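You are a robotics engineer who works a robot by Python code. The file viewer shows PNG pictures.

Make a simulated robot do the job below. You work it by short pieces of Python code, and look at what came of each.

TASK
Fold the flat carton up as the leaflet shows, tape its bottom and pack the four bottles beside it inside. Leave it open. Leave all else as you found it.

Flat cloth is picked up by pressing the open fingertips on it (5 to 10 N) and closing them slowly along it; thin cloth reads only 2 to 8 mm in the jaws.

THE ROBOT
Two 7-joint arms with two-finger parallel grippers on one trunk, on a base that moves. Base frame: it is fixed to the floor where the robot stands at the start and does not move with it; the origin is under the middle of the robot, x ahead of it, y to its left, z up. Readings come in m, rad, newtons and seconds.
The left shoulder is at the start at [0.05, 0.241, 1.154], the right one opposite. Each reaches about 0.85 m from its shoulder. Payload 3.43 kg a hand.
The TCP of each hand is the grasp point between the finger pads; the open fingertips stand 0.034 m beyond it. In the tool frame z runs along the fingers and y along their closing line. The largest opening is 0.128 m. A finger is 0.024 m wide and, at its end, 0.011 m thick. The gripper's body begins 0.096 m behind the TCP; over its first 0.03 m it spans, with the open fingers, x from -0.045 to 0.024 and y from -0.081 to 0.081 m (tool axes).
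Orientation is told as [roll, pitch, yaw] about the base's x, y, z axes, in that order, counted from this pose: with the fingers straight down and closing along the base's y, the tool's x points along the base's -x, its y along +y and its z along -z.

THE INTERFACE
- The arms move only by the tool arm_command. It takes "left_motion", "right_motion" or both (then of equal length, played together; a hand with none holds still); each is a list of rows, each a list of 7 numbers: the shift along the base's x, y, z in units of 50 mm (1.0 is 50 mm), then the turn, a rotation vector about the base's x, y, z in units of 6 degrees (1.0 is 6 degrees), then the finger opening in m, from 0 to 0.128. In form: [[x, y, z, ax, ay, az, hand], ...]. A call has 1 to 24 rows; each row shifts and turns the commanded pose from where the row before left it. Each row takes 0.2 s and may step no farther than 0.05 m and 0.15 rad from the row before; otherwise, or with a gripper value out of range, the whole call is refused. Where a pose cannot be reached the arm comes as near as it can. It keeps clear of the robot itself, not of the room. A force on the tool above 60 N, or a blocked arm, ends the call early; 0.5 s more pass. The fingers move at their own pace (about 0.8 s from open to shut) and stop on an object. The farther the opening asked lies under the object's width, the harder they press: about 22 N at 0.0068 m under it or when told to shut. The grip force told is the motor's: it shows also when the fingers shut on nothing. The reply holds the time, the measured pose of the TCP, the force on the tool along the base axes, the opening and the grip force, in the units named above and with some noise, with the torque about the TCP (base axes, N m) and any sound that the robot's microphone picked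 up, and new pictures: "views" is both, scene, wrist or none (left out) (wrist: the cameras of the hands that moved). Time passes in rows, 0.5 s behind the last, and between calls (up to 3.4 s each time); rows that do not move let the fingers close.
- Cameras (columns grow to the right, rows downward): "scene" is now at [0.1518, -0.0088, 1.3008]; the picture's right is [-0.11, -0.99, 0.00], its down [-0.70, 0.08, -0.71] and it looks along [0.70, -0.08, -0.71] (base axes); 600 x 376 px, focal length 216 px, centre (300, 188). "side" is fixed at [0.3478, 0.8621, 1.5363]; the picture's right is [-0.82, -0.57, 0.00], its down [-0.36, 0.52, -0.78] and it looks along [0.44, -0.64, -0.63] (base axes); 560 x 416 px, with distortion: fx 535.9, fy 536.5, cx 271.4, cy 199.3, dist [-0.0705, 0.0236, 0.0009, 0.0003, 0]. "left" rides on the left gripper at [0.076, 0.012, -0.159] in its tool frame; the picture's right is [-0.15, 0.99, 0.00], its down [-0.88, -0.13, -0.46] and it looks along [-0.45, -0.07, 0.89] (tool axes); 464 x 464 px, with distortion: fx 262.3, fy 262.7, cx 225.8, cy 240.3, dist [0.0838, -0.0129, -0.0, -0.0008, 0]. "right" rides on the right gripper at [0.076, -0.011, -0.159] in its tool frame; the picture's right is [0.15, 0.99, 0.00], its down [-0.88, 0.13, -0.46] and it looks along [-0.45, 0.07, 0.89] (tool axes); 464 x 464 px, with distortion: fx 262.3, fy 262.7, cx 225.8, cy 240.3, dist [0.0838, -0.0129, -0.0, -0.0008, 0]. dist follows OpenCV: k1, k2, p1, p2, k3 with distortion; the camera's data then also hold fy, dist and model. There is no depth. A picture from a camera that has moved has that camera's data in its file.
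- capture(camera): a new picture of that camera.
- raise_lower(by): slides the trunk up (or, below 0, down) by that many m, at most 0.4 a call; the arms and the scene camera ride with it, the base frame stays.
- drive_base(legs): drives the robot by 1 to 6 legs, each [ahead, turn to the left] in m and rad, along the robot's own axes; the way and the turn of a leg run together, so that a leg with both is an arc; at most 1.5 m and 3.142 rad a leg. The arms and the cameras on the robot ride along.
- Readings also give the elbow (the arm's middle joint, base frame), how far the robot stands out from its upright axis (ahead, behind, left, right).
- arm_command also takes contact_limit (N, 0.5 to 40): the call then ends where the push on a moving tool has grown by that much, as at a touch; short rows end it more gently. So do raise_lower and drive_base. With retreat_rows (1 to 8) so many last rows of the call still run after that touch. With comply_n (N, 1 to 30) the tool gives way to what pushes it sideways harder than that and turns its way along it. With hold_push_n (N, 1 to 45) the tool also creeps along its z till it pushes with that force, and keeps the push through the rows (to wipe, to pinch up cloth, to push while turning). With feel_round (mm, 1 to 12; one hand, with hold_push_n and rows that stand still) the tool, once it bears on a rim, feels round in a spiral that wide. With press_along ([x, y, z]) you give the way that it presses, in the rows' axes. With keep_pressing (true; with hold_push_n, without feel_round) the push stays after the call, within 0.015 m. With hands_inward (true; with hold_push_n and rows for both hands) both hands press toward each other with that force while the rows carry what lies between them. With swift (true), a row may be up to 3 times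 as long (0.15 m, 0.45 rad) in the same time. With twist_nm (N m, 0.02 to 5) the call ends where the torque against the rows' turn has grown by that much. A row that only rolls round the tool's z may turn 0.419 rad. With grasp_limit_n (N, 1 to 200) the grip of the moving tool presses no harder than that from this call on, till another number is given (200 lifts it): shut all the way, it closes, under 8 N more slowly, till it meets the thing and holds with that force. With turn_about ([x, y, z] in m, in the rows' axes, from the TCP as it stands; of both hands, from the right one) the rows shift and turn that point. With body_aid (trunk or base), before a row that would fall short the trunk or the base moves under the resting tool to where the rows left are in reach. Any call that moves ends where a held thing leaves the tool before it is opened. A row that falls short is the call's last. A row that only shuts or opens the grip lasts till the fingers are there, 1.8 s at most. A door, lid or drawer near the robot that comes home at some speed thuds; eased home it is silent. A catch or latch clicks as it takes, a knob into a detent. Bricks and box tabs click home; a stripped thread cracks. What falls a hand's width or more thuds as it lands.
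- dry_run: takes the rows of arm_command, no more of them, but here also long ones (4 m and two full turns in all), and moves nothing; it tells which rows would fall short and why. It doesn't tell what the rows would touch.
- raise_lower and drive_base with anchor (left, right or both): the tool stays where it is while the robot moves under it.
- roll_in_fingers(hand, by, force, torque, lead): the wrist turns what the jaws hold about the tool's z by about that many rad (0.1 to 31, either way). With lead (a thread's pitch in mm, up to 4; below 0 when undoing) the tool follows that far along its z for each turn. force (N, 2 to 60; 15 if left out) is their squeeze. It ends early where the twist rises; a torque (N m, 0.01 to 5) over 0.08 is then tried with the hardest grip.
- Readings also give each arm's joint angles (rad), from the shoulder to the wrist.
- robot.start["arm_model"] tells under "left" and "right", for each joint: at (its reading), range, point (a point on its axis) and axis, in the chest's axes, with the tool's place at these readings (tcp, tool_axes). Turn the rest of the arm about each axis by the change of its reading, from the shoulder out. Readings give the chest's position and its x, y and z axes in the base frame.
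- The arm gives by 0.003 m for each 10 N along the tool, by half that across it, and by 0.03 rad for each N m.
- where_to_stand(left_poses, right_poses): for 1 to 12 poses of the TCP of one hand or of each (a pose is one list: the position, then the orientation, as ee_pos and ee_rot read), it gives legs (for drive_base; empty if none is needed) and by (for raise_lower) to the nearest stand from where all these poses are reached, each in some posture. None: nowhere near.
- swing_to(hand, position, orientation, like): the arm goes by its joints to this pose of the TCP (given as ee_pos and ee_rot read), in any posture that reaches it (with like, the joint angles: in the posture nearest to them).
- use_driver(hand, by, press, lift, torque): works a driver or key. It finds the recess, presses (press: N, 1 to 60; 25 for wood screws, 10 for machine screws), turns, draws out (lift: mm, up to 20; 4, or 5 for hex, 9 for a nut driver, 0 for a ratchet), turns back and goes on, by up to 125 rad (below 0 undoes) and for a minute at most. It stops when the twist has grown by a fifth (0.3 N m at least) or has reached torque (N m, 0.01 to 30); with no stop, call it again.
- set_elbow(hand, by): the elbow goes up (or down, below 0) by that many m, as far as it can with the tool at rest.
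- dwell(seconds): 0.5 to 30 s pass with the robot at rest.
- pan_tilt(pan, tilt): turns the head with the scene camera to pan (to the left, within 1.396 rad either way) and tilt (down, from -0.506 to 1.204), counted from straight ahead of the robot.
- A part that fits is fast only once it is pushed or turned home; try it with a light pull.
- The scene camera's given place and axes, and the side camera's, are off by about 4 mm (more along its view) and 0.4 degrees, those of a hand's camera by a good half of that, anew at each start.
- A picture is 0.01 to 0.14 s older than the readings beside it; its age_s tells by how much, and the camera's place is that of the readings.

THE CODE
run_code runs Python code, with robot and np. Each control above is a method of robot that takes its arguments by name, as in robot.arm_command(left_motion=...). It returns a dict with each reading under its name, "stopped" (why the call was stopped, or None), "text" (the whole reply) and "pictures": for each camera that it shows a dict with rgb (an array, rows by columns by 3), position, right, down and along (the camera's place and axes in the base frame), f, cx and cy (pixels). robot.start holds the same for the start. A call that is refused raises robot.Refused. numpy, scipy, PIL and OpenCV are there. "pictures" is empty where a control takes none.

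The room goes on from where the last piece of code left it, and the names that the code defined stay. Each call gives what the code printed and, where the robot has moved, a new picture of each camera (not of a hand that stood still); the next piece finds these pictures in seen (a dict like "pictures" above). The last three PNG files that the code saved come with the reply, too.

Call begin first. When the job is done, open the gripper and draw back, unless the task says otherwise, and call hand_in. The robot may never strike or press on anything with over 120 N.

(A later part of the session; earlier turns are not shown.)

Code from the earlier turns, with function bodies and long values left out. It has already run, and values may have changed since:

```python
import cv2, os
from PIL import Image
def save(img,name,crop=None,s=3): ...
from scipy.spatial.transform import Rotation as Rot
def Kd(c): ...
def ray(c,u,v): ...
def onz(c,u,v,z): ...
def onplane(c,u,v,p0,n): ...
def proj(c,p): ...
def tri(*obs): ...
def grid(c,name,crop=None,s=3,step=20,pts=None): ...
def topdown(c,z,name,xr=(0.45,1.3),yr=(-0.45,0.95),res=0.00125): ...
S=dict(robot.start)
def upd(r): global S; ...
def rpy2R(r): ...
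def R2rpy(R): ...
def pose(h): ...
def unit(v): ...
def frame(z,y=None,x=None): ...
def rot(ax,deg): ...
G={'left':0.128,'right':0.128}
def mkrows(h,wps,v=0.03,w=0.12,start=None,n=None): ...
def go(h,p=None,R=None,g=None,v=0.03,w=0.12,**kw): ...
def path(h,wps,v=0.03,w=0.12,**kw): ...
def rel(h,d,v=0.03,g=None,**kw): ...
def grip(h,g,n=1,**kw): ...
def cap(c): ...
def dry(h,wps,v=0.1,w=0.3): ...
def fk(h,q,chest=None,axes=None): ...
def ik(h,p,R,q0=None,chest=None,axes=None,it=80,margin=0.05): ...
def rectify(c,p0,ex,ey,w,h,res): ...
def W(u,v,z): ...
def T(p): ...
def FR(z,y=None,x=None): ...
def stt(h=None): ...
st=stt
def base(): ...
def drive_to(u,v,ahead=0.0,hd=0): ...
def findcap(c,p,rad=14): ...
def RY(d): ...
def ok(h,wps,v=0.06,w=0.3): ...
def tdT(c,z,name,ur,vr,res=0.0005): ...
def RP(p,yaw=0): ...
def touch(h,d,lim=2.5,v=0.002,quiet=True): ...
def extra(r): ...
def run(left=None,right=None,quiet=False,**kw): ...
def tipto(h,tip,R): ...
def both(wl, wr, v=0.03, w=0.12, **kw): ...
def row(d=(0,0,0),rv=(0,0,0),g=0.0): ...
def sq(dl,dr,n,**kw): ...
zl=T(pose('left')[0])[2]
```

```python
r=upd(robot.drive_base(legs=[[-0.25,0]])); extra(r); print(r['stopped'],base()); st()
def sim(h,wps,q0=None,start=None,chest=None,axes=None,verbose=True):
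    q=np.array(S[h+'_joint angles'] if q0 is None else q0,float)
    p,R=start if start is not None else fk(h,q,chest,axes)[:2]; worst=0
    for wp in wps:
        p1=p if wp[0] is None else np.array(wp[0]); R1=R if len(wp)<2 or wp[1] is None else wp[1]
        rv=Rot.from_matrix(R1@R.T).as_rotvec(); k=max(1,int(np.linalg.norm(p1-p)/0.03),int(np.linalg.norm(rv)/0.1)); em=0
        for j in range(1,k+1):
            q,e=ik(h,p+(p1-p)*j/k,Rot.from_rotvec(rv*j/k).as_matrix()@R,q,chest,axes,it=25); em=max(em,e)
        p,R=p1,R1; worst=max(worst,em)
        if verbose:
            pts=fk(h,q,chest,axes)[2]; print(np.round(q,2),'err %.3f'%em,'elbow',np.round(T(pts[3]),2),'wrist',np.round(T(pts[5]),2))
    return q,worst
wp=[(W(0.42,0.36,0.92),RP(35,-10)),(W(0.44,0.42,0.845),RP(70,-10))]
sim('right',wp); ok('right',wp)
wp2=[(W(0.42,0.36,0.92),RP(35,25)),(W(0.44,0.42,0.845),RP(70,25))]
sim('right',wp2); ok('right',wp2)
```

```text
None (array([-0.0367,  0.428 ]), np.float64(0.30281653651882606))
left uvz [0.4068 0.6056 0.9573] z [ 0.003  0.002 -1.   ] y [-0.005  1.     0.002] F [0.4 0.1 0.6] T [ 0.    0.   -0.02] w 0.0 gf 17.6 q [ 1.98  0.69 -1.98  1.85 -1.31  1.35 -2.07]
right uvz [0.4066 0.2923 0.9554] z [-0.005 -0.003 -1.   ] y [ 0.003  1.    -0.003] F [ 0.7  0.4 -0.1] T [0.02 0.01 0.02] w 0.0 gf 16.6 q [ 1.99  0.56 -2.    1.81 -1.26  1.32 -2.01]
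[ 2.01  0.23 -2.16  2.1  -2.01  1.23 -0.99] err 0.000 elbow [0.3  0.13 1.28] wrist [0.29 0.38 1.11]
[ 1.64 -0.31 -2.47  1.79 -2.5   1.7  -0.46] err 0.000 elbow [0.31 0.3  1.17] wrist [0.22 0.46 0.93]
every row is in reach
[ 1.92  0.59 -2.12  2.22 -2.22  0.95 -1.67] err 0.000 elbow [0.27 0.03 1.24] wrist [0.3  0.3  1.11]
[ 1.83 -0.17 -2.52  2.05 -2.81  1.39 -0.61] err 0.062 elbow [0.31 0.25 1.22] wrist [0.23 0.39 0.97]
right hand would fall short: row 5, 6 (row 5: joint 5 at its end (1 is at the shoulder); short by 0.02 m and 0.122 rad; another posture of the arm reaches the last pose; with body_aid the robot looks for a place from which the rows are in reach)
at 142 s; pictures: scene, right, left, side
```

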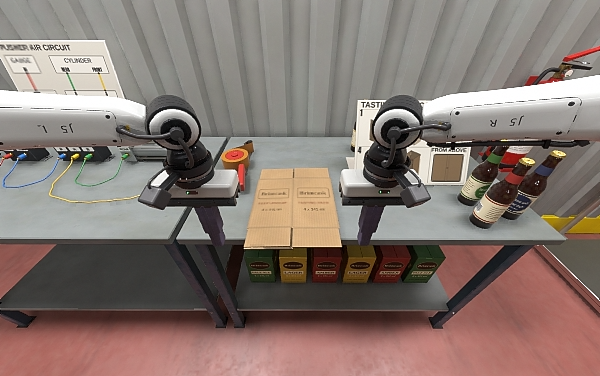

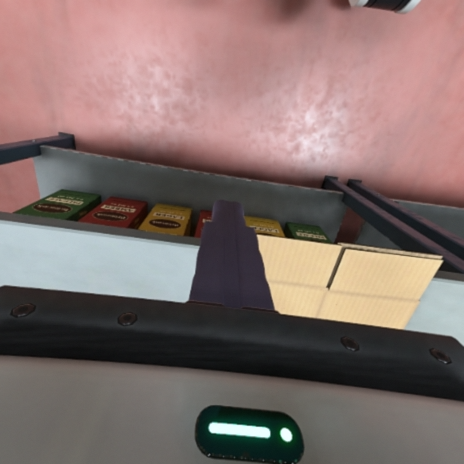

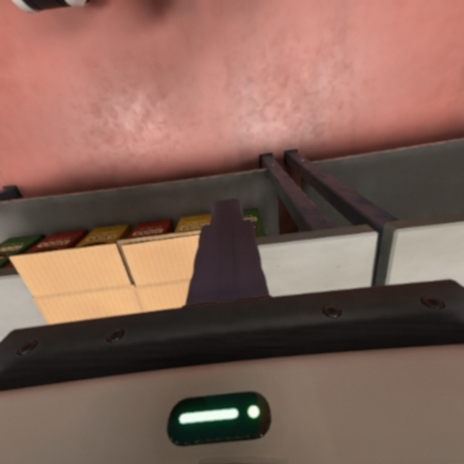

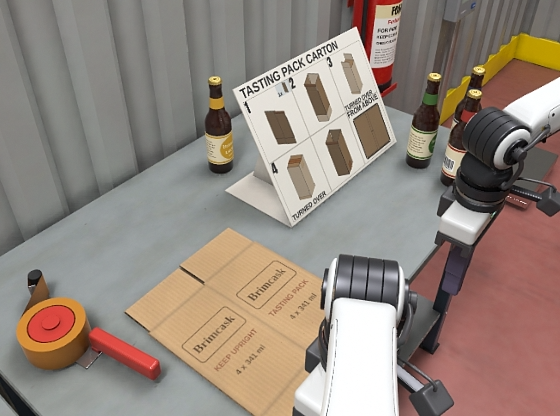

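```python
go('left',W(0.42,0.75,1.0),RY(0),quiet=True)
wp=[(W(0.42,0.36,0.92),RP(35,-10),0.128),(W(0.47,0.42,0.86),RP(68,-8))]
if ok('right',wp): path('right',wp)
c=cap('right'); print(T(c['position'])); save(c['rgb'][::-1,::-1],'a.png',(0,290,464,440),3)
```

```text
every row is in reach
right uvz [0.4729 0.4216 0.8608] z [ 0.92  -0.129 -0.37 ] y [ 0.137  0.99  -0.004] F [-0.5 -0.1  0.3] T [-0.01 -0.01 -0.02] w 0.1276 gf 0.1 q [ 1.67 -0.19 -2.4   1.78 -2.58  1.61 -0.61]
[0.2965 0.4344 0.8485]
at 148 s; pictures: scene, right, left, side, a.png
```

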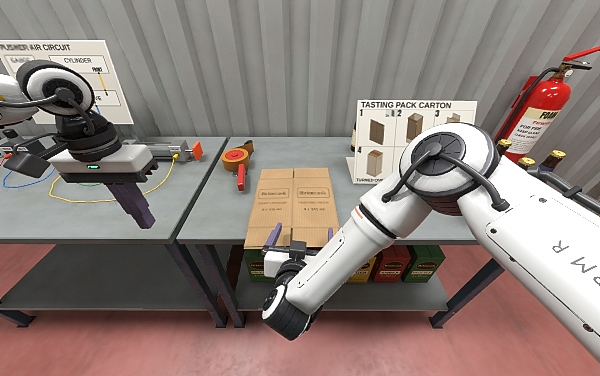

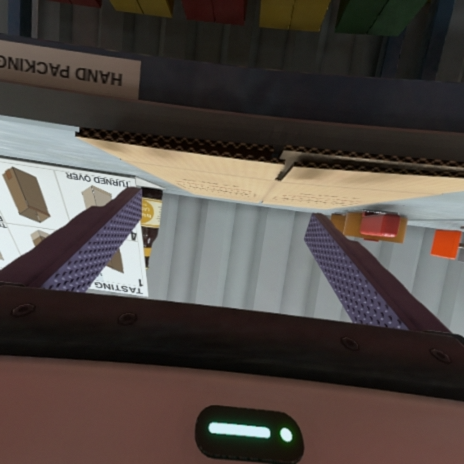

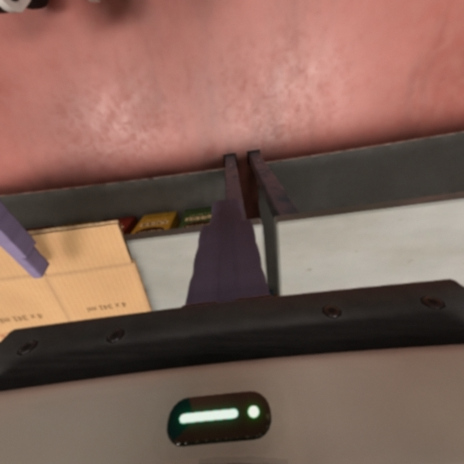

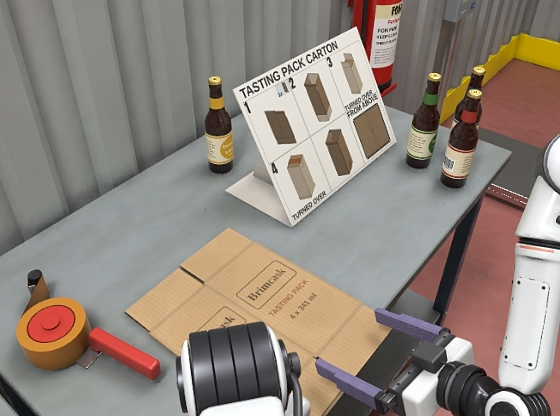

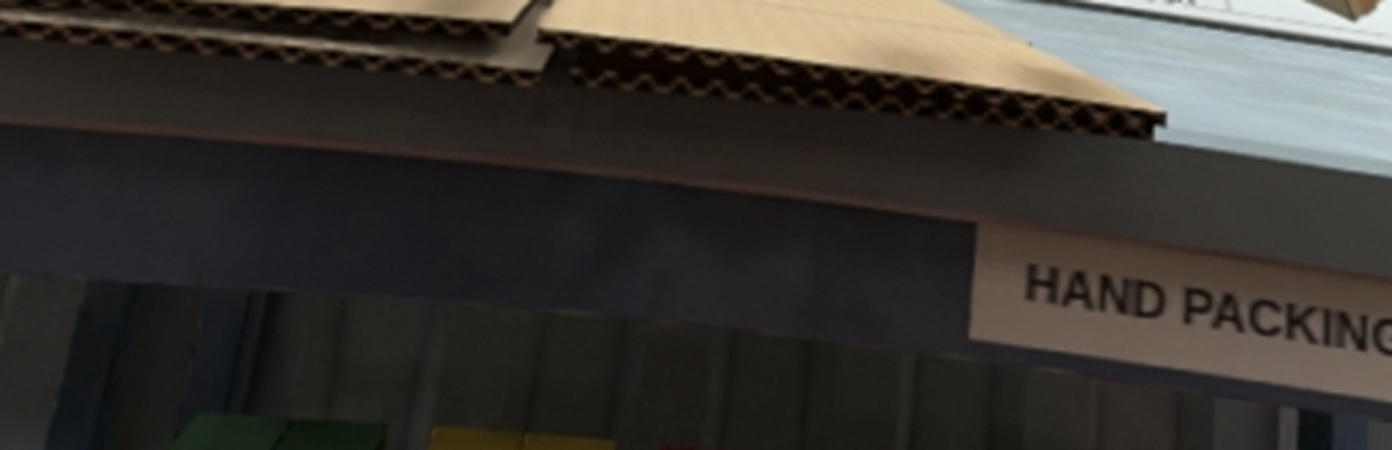

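```python
go('right',W(0.46,0.43,0.845),RP(75,-8))
c=cap('right'); print(T(c['position']))
im=rectify(c,W(0.467,0.61,0.84),W(0,-1,0),[0,0,-1],0.32,0.06,0.00022)
im=np.clip(255*(im/255.)**0.6,0,255).astype(np.uint8)
for v in np.arange(0.30,0.61,0.02):
    x=int((0.61-v)/0.00022); cv2.putText(im,'%.2f'%v,(x-15,12),0,0.4,(255,255,0),1); cv2.line(im,(x,15),(x,30),(255,255,0),1)
for z in np.arange(0.79,0.83,0.01):
    y=int((0.84-z)/0.00022); cv2.putText(im,'%.2f'%z,(0,y+4),0,0.4,(255,255,0),1); cv2.line(im,(35,y),(60,y),(255,255,0),1)
Image.fromarray(im).save('a.png')
save(c['rgb'][::-1,::-1],'b.png',(40,230,240,330),6)
```

```text
right uvz [0.4599 0.4316 0.8453] z [ 0.956 -0.133 -0.262] y [0.139 0.99  0.005] F [-0.2 -0.6  0.3] T [0.02 0.01 0.  ] w 0.1276 gf 0.1 q [ 1.56 -0.29 -2.47  1.71 -2.64  1.74 -0.53]
[0.2839 0.4435 0.8118]
at 149 s; pictures: scene, right, side, a.png, b.png
```

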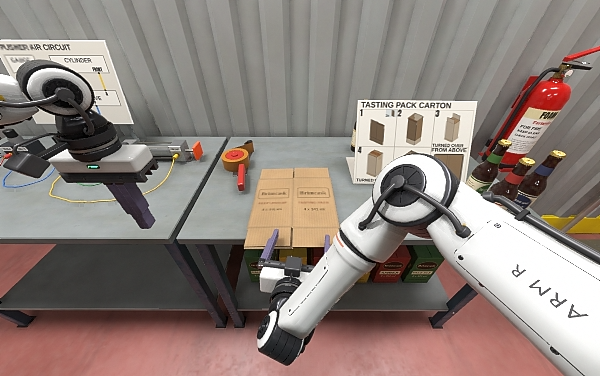

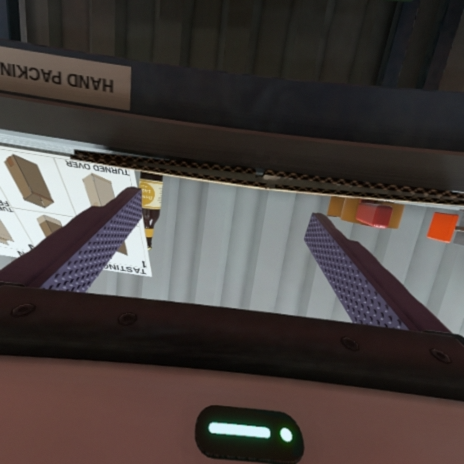

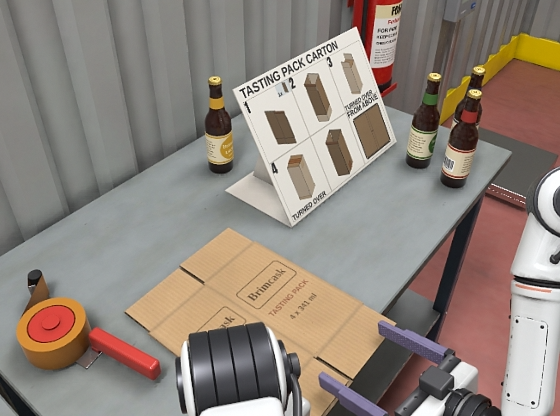

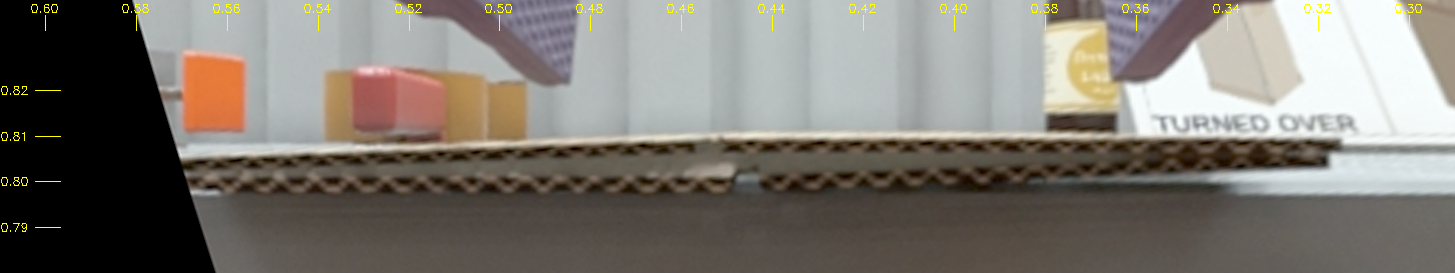

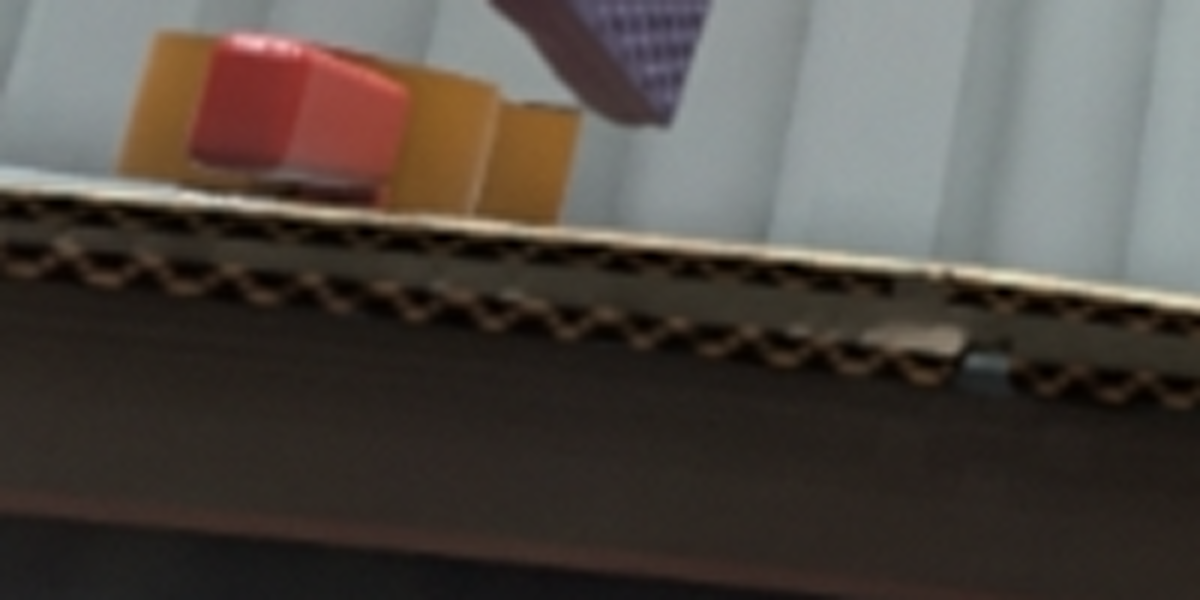

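```python
go('right',W(0.40,0.42,0.93),RP(60,-8),0.05,quiet=True)
go('left',W(0.42,0.72,1.08),RY(0),quiet=True)
r=upd(robot.raise_lower(by=-0.10)); print(r['stopped'],S['chest position'],S['stands out']); st()
def HZ(az,down,x):  # tool pointing at azimuth az (table frame), 'down' degrees under level
    z=np.array([np.cos(np.radians(az))*np.cos(np.radians(down)),np.sin(np.radians(az))*np.cos(np.radians(down)),-np.sin(np.radians(down))])
    return FR(z,x=x)
Rw=HZ(0,12,[0,-1,0])
wp=[(W(0.40,0.42,0.83),Rw),(W(0.44,0.42,0.83),Rw),(W(0.56,0.42,0.84),HZ(0,0,[0,-1,0]))]
sim('right',wp); ok('right',wp)
wl=[(W(0.55,0.60,0.92),RP(15,0)),(W(0.56,0.58,0.85),RP(15,0))]
sim('left',wl); ok('left',wl)
```

```text
None [-0.0006, 0.4316, 1.0538] [0.505, 0.28, 0.54, 0.296]
left uvz [0.4193 0.7179 0.9826] z [-0.004  0.001 -1.   ] y [0.004 1.    0.001] F [ 0.3  0.7 -0.3] T [-0.02 -0.02 -0.01] w 0.0 gf 17.8 q [ 2.21  0.89 -1.93  1.66 -1.16  1.7  -2.42]
right uvz [0.396  0.4177 0.8304] z [ 0.858 -0.118 -0.5  ] y [0.137 0.991 0.002] F [ 0.4  0.1 -0.6] T [ 0.02  0.   -0.02] w 0.0495 gf 0.1 q [ 1.83 -0.08 -2.12  2.13 -2.36  1.76 -0.66]
[ 1.89 -0.35 -2.43  2.14 -2.52  1.85 -1.92] err 0.000 elbow [0.29 0.31 1.13] wrist [0.17 0.42 0.88]
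[ 1.92 -0.31 -2.47  2.06 -2.57  1.73 -1.96] err 0.000 elbow [0.29 0.3  1.14] wrist [0.21 0.42 0.88]
[ 1.77 -0.2  -2.52  1.66 -2.81  1.6  -2.16] err 0.014 elbow [0.31 0.26 1.1 ] wrist [0.32 0.43 0.85]
every row is in reach
[ 2.    0.51 -1.94  1.42 -1.37  1.31 -2.29] err 0.000 elbow [0.27 0.81 1.16] wrist [0.49 0.6  1.15]
[ 1.88  0.44 -1.99  1.39 -1.45  1.19 -2.23] err 0.000 elbow [0.29 0.79 1.13] wrist [0.5  0.58 1.08]
every row is in reach
at 153 s; pictures: scene, right, left, side
```

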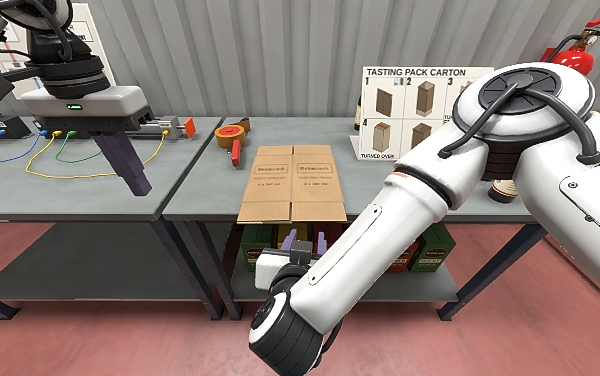

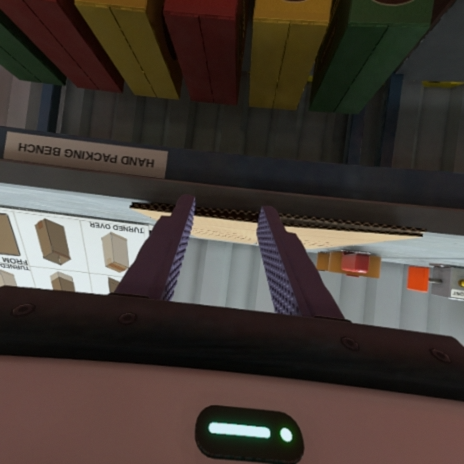

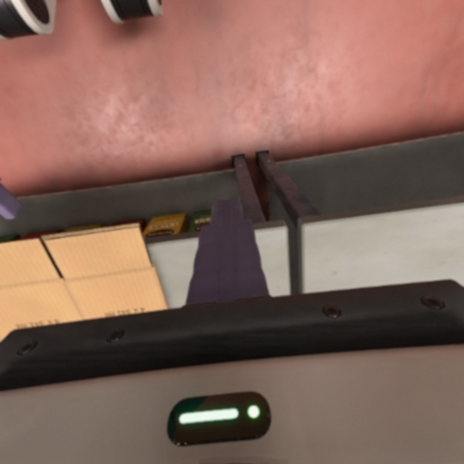

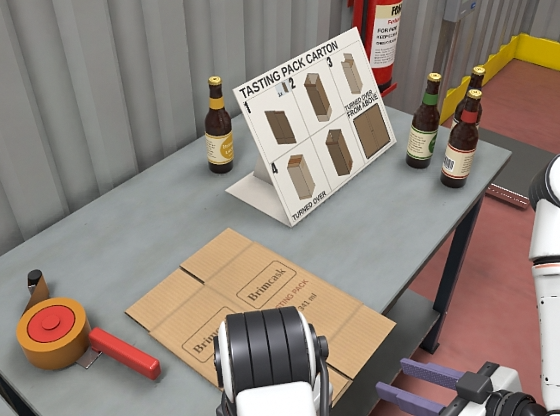

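```python
Rl=RP(12,0)
path('left',[(tipto('left',(0.56,0.577,0.88),Rl),Rl),(tipto('left',(0.56,0.577,0.822),Rl),Rl)],quiet=True)
touch('left',[0,0,-0.02],lim=3)
r=run(left=[row()]*5,hold_push_n=5,keep_pressing=True)
go('right',W(0.405,0.42,0.83),Rw,0.05)
```

```text
STOP 0 stopped in row 9 (left hand): the force on the tool changed by as much as was asked; the commanded p
tip [0.5589 0.5774 0.81  ] F [-0.6  0.5  0.8] hit
left uvz [0.5524 0.5773 0.8431] z [ 0.206 -0.    -0.979] y [0.002 1.    0.   ] F [-1.8  1.1  5. ] T [0.02 0.05 0.01] w 0.0 gf 17.8 q [ 1.85  0.43 -1.97  1.35 -1.42  1.23 -2.26]
right uvz [0.4048 0.4189 0.8278] z [ 0.979  0.    -0.202] y [-0.202 -0.002 -0.979] F [-0.1 -1.   0.2] T [-0.01 -0.01  0.01] w 0.0495 gf 0.1 q [ 1.85 -0.31 -2.43  2.12 -2.58  1.87 -1.97]
at 164 s; pictures: scene, right, left, side
```

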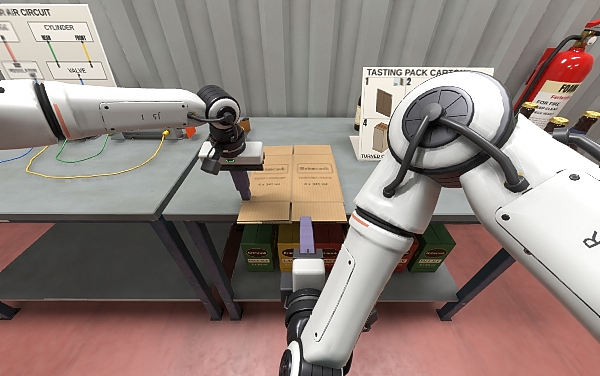

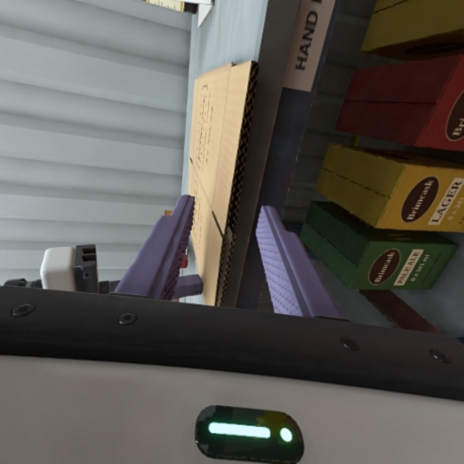

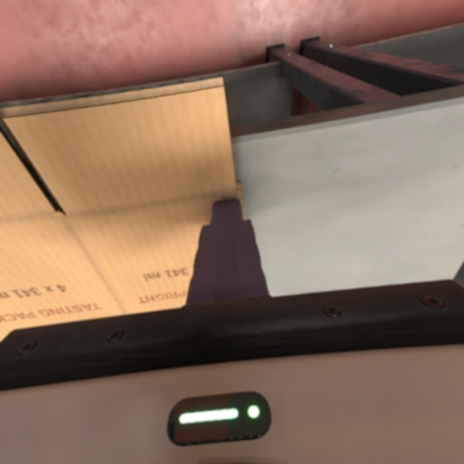

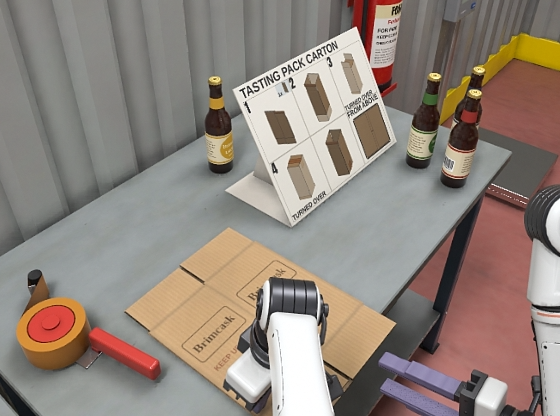

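```python
c=seen['left']; print(T(onz(c,223,77,0.804)),T(onz(c,10,103,0.804)))
c=seen['right']; print(T(onz(c,251,61,0.811)),T(onz(c,226,229,0.812)))
def ltip(h='right',s=1):
    p,R=pose(h); return T(p+0.034*R[:,2]+s*S[h+'_grip_width']/2*R[:,1])
t=ltip(); print(t)
rel('right',W(0.460-t[0],0,0.8045-t[2]),quiet=True); print(ltip())
def rv(c,name,crop=(170,150,320,290),s=7,k=-1):
    x0,y0,x1,y1=crop; im=c['rgb'][y0:y1,x0:x1]; im=np.clip(255*(im/255.)**0.7,0,255).astype(np.uint8); save(np.rot90(im,k),name,None,s)
rv(cap('right'),'a.png')
```

```text
[0.4682 0.5887 0.804 ] [0.4653 0.4645 0.804 ]
[0.4711 0.3145 0.811 ] [0.4616 0.4408 0.812 ]
[0.4331 0.4189 0.7967]
[0.4601 0.4181 0.806 ]
at 164 s; pictures: scene, right, side, a.png
```

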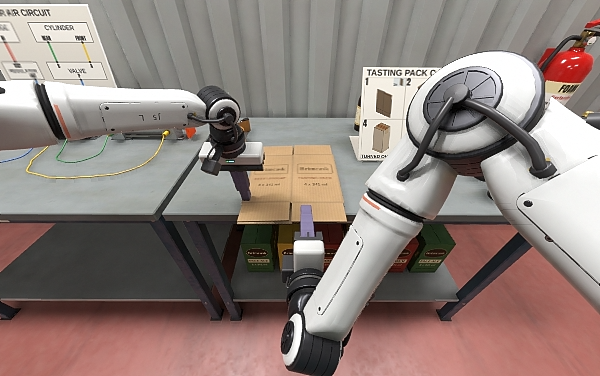

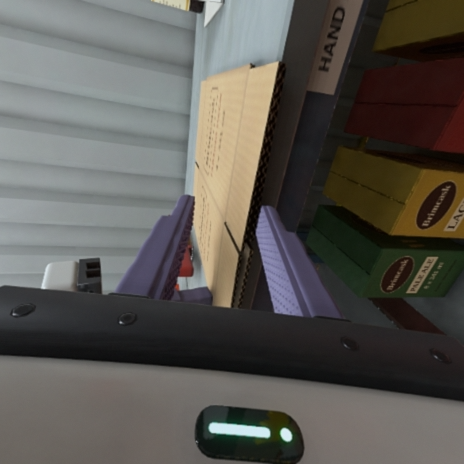

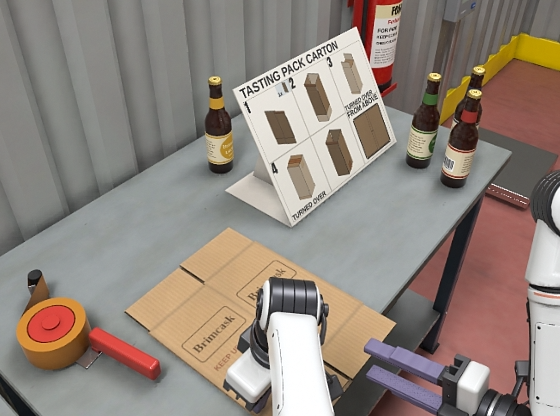

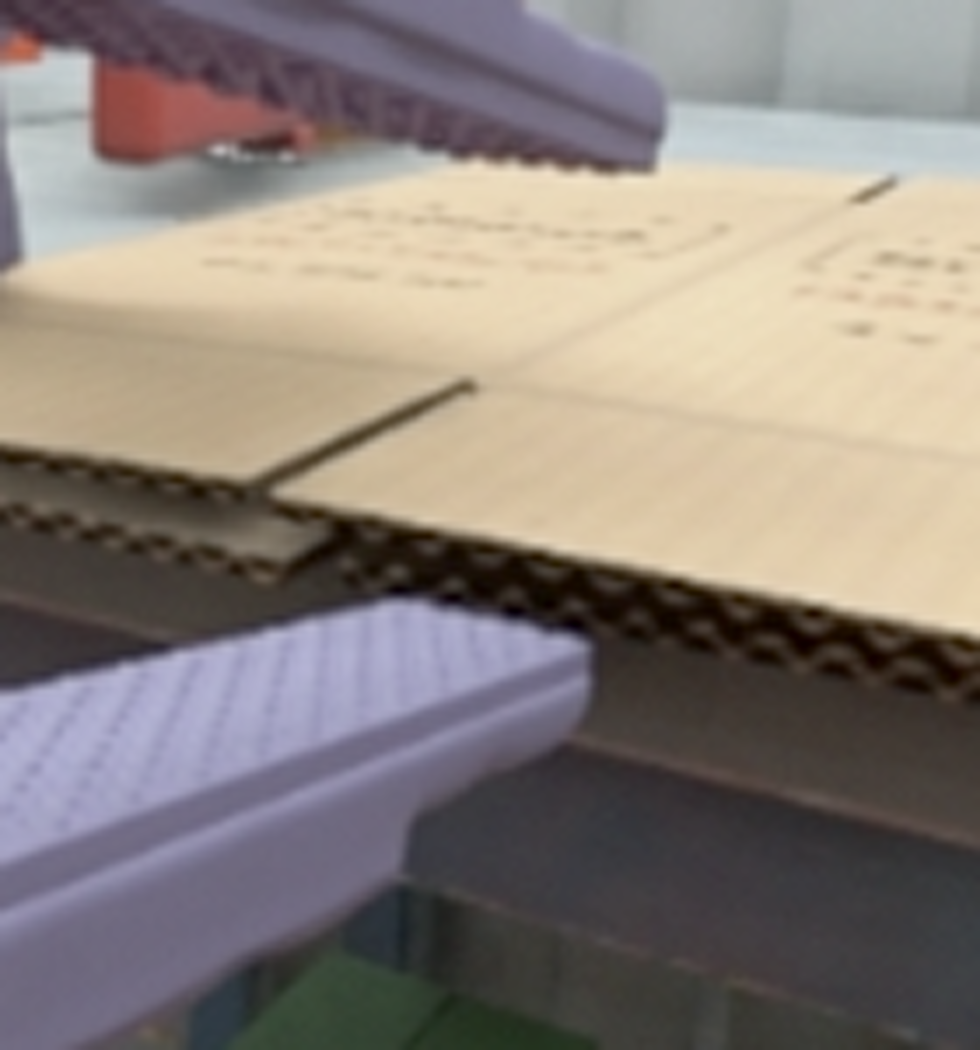

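```python
run(right=[row((0.001,0,0),g=0.05)]*8,contact_limit=2); print(ltip())
rv(cap('right'),'a.png',(190,170,310,280),8)
```

```text
right uvz [0.4379 0.4168 0.837 ] z [ 0.979  0.    -0.204] y [-0.204 -0.002 -0.979] F [-0.5  0.8  0.6] T [-0.03 -0.   -0.01] w 0.0495 gf 0.0 q [ 1.9  -0.26 -2.44  2.07 -2.62  1.76 -2.02]
[0.4661 0.4167 0.8058]
at 166 s; pictures: scene, right, side, a.png
```

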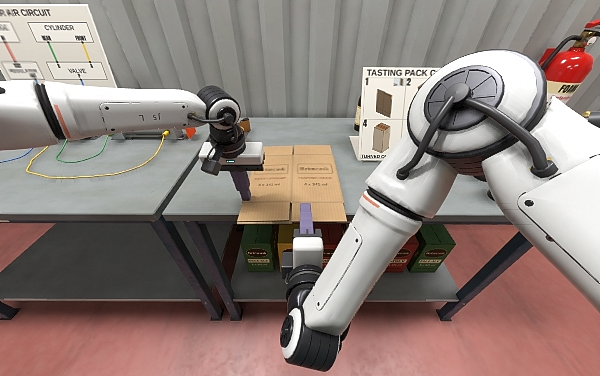

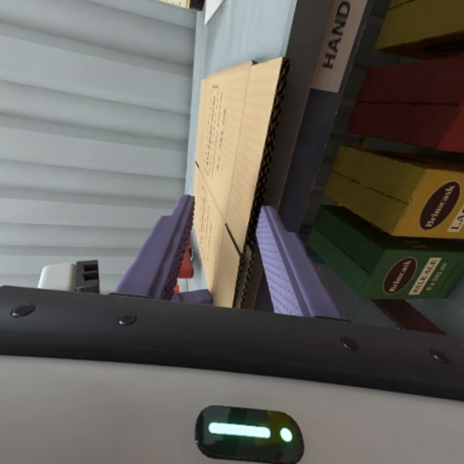

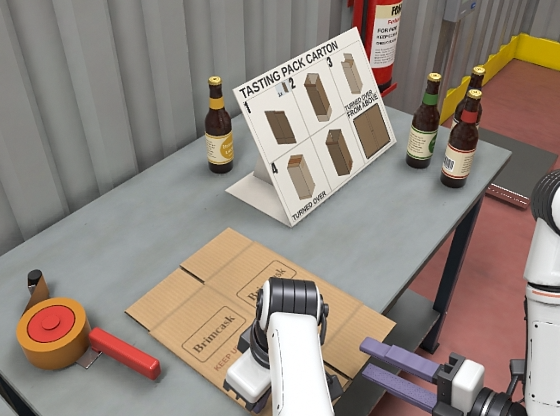

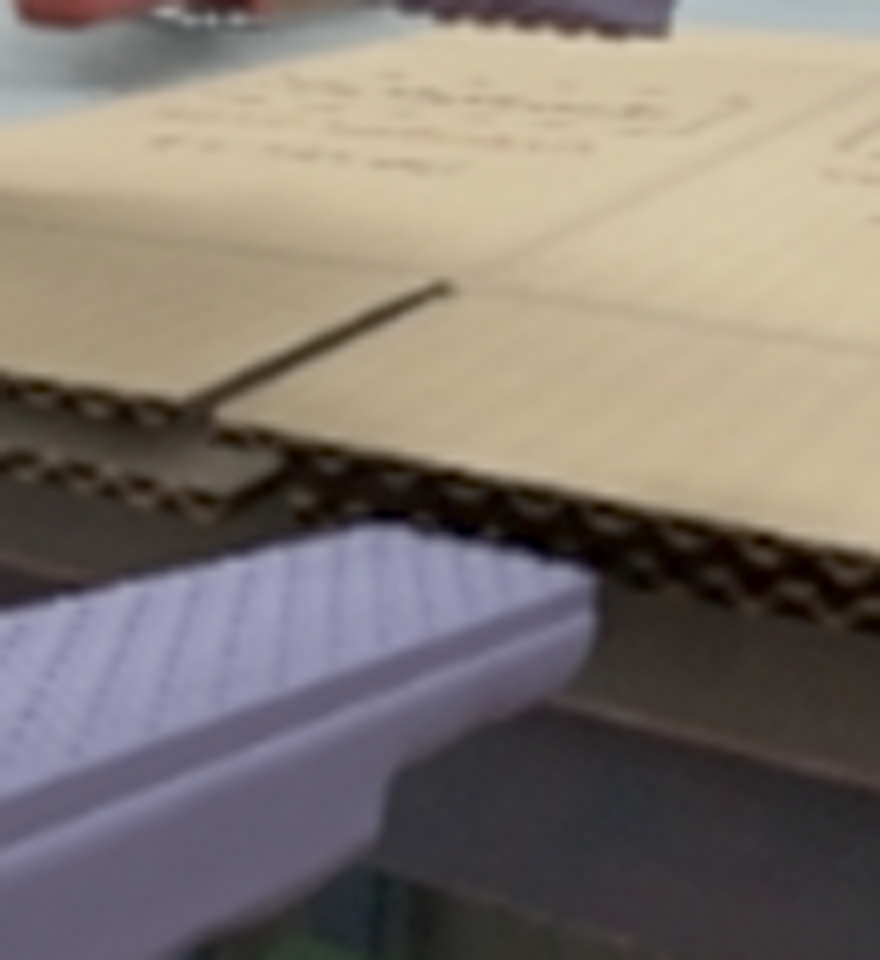

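```python
cA=seen['right']; lA=cap('left')
run(right=[row((0.0005,0,0.0003),g=0.05)]*6,contact_limit=2); print(ltip())
c=cap('right'); rv(c,'a.png',(190,170,310,280),8)
lB=cap('left'); print(np.abs(lA['rgb'].astype(int)-lB['rgb']).max(2)[60:230,:240].mean())
```

```text
right uvz [0.4431 0.4205 0.8352] z [ 0.979  0.    -0.202] y [-0.202 -0.002 -0.979] F [-0.   0.4 -0.1] T [ 0.02 -0.03  0.03] w 0.0495 gf 0.1 q [ 1.9  -0.26 -2.44  2.06 -2.62  1.75 -2.02]
[0.4714 0.4204 0.8041]
9.616127450980391
at 168 s; pictures: scene, side, a.png
```

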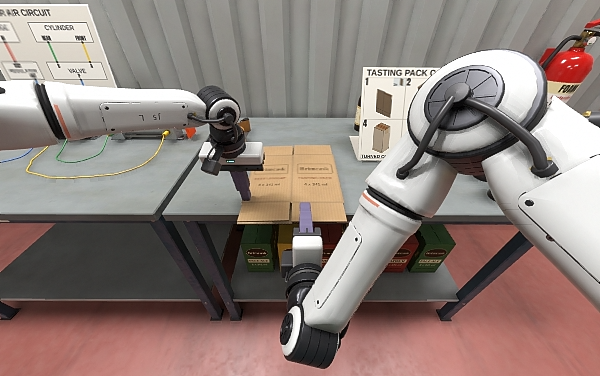

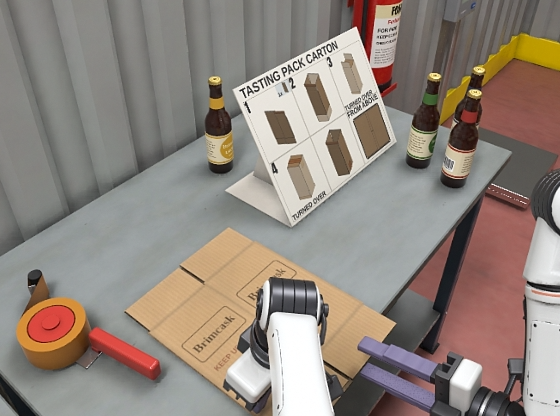

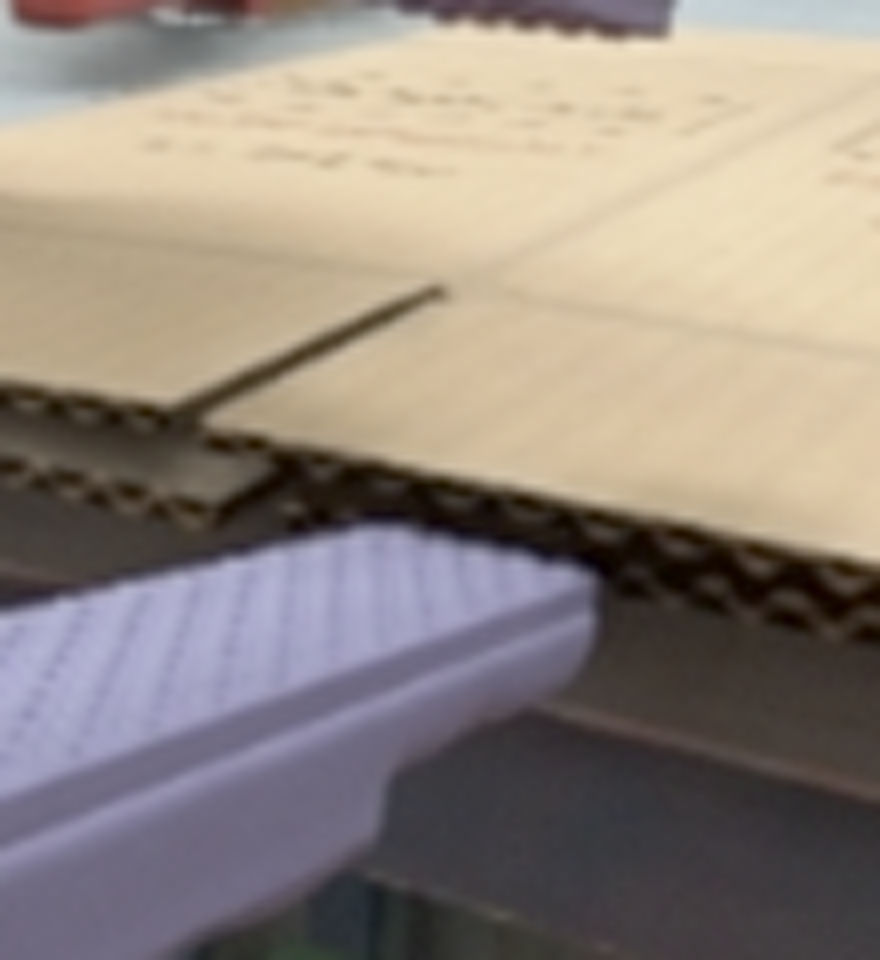

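```python
def fkp(h): return T(fk(h,S[h+'_joint angles'])[0])
print(S['right_joint angles'],fkp('right'))
sA=cap('side')
run(right=[row((0.0005,0,0.0003),g=0.05)]*6,contact_limit=2); print(ltip(),fkp('right'))
c=cap('right'); rv(c,'a.png',(190,170,310,280),8)
sB=cap('side')
def shift(a,b,crop):
    x0,y0,x1,y1=crop; f=lambda c:cv2.cvtColor(np.ascontiguousarray(c['rgb'][y0:y1,x0:x1]),cv2.COLOR_RGB2GRAY).astype(np.float32)
    M=np.eye(2,3,dtype=np.float32); cv2.findTransformECC(f(a),f(b),M,cv2.MOTION_TRANSLATION); return M[:,2]
print(shift(sA,sB,(205,215,255,260)))
```

```text
[1.895, -0.255, -2.445, 2.061, -2.616, 1.747, -2.023] [0.4413 0.419  0.8361]
right uvz [0.4448 0.4183 0.8394] z [ 0.979  0.    -0.204] y [-0.204 -0.002 -0.979] F [-0.5 -0.1 -1. ] T [ 0.   -0.05 -0.02] w 0.0497 gf 0.3 q [ 1.91 -0.25 -2.44  2.06 -2.61  1.74 -2.03]
[0.473  0.4183 0.8081] [0.4441 0.4196 0.8401]
[-0.0144 -0.0151]
at 169 s; pictures: scene, right, side, a.png
```

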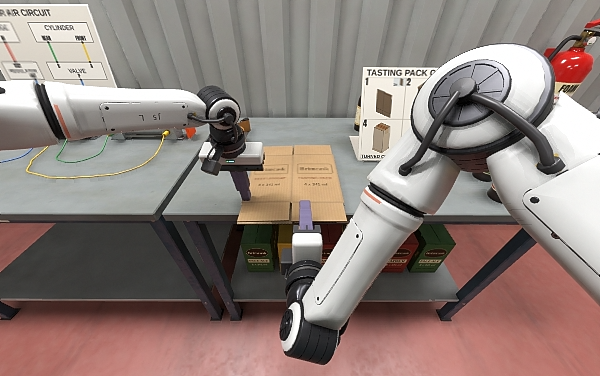

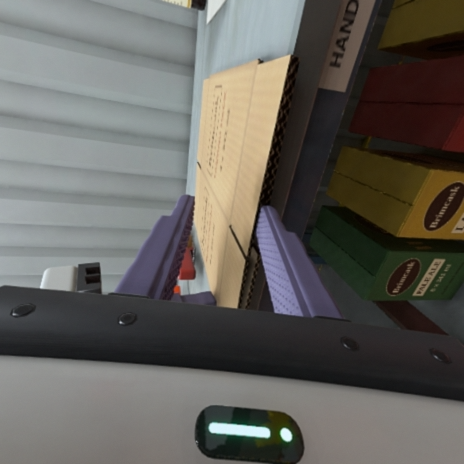

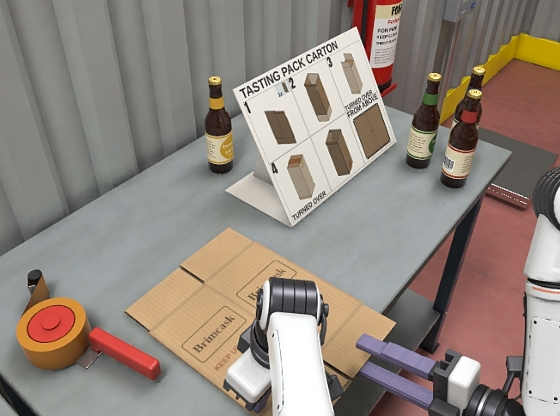

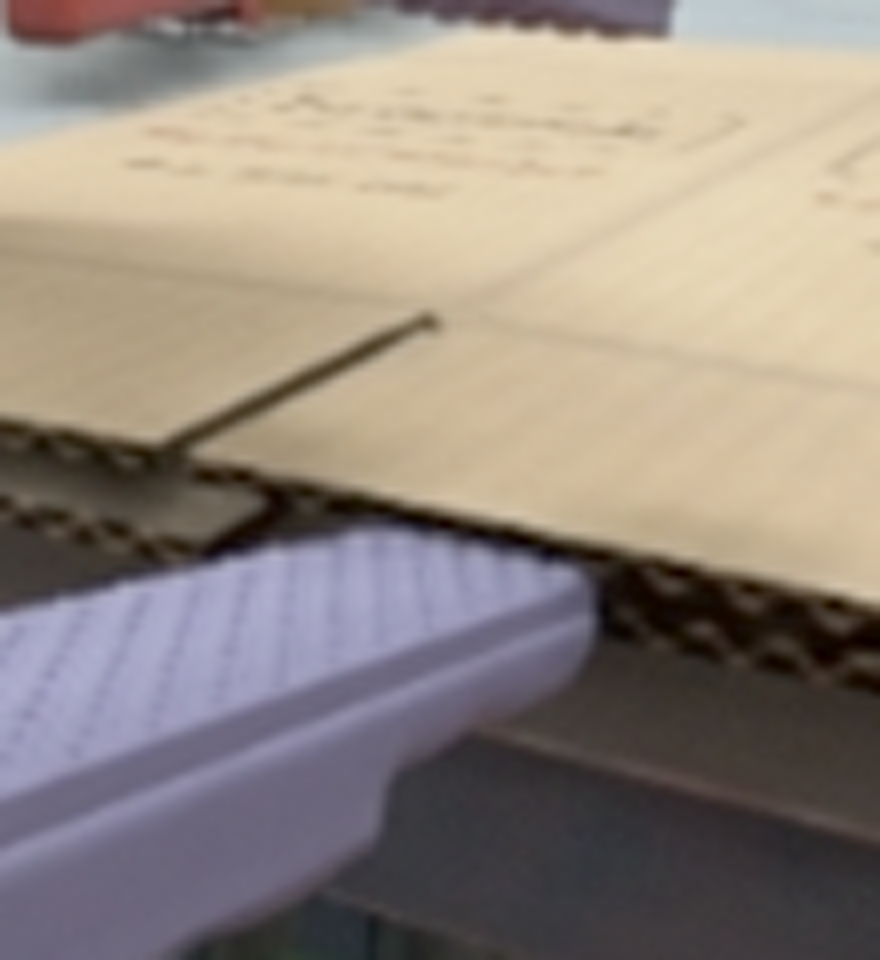

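```python
run(right=[row((0.0003,0,0.0015),g=0.05)]*6+[row(g=0.05)]*3); print(ltip(),fkp('right'))
c=cap('right'); rv(c,'a.png',(190,170,310,280),8)
```

```text
right uvz [0.4488 0.4185 0.8497] z [ 0.978 -0.002 -0.206] y [-0.206  0.001 -0.978] F [-1.4  0.5 -0.9] T [0.01 0.03 0.01] w 0.0502 gf 1.2 q [ 1.94 -0.24 -2.43  2.07 -2.6   1.72 -2.04]
[0.4769 0.4185 0.8181] [0.4469 0.419  0.8484]
at 171 s; pictures: scene, right, side, a.png
```

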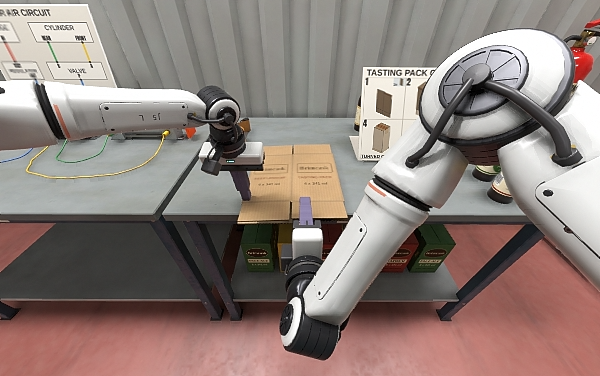

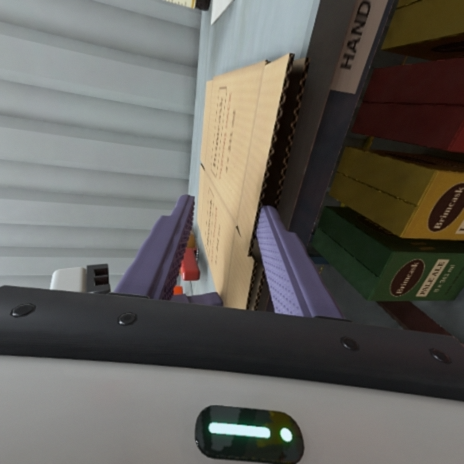

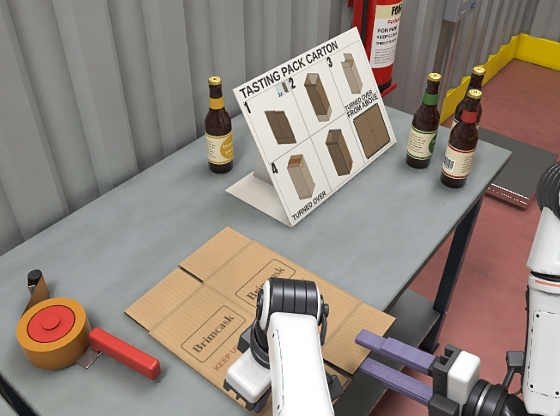

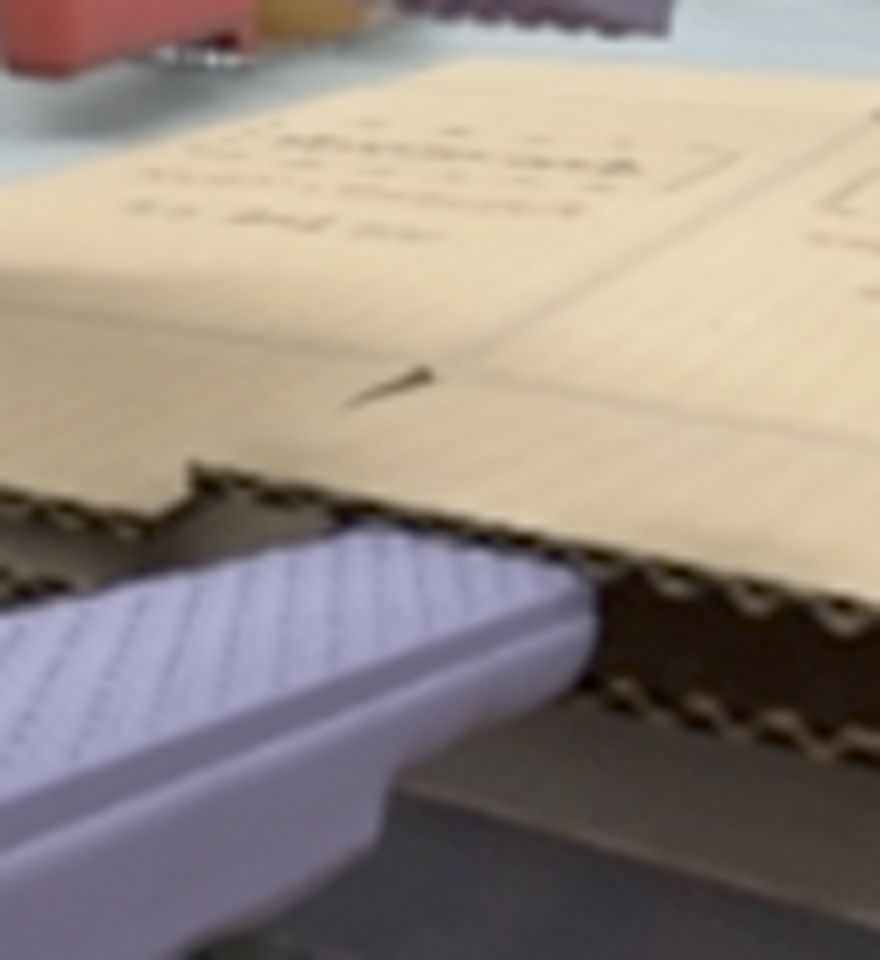

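```python
def about(h,s=1):
    p,R=pose(h); return [float(x) for x in 0.034*R[:,2]+s*G[h]/2*R[:,1]]
run(right=[row((0.0015,0,0.0008),g=0.05)]*5,contact_limit=4,quiet=True)
run(right=[row((0.002,0,0.0003),(0,-1.0,0),g=0.05)]*8+[row(g=0.05)]*2,turn_about=about('right'),contact_limit=5); print(ltip(),fkp('right'))
c=cap('right'); rv(c,'a.png',(170,100,340,290),5)
```

```text
right uvz [0.4673 0.4193 0.8497] z [ 0.998 -0.003 -0.067] y [-0.067 -0.004 -0.998] F [-1.9 -1.5 -0.5] T [-0.07  0.08  0.  ] w 0.0502 gf 0.8 q [ 1.88 -0.3  -2.52  1.98 -2.67  1.8  -1.99]
[0.4995 0.4191 0.8224] [0.4655 0.4189 0.8503]
at 175 s; pictures: scene, right, side, a.png
```

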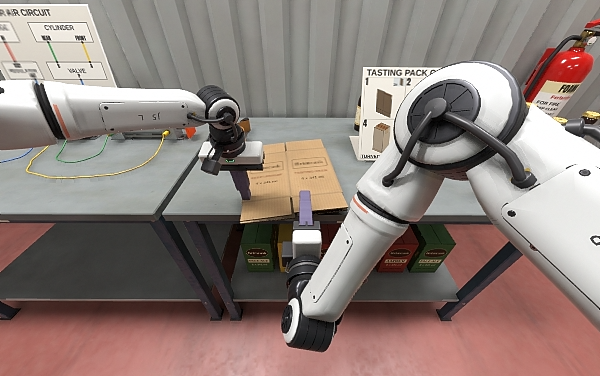

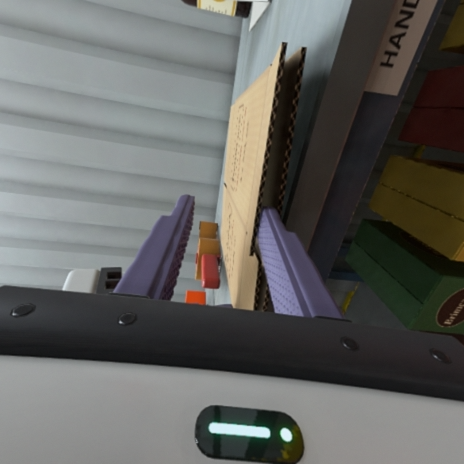

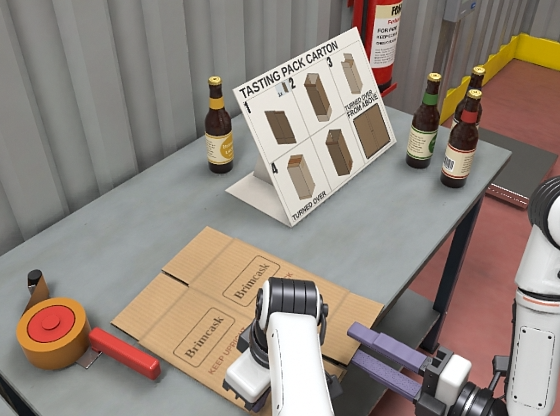

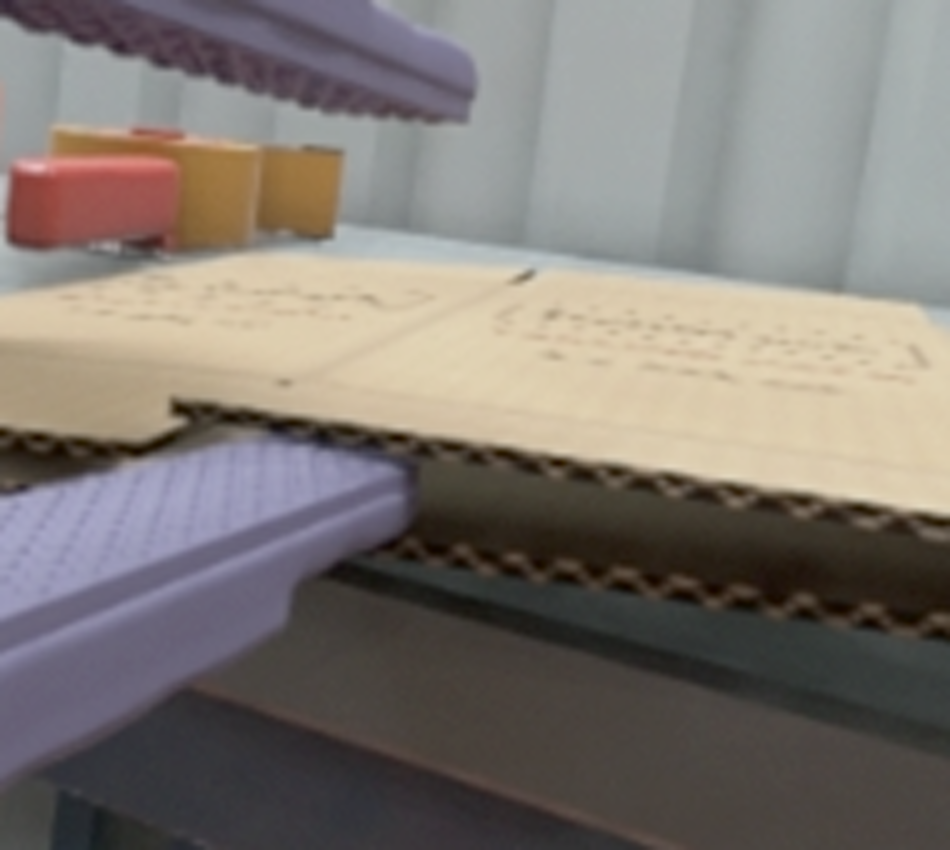

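```python
for g0,g1 in [(0.05,0.038),(0.038,0.026),(0.026,0.014),(0.014,0.0)]:
    dz=-(g0-max(g1,0.003))/2
    run(right=[row((0,0,0),g=g1),row((0,0,dz),g=g1),row(g=g1)],quiet=True)
grip('right',0,2); print(ltip())
c=cap('right'); rv(c,'a.png',(150,100,320,290),5)
```

```text
right uvz [0.4668 0.4191 0.8279] z [ 0.997  0.004 -0.071] y [-0.071 -0.001 -0.997] F [-0.4 -1.  -0.5] T [-0.18  0.07  0.03] w 0.0025 gf 21.5 q [ 1.78 -0.29 -2.55  1.92 -2.74  1.81 -2.  ]
[0.5006 0.4192 0.8242]
at 181 s; pictures: scene, right, side, a.png
```

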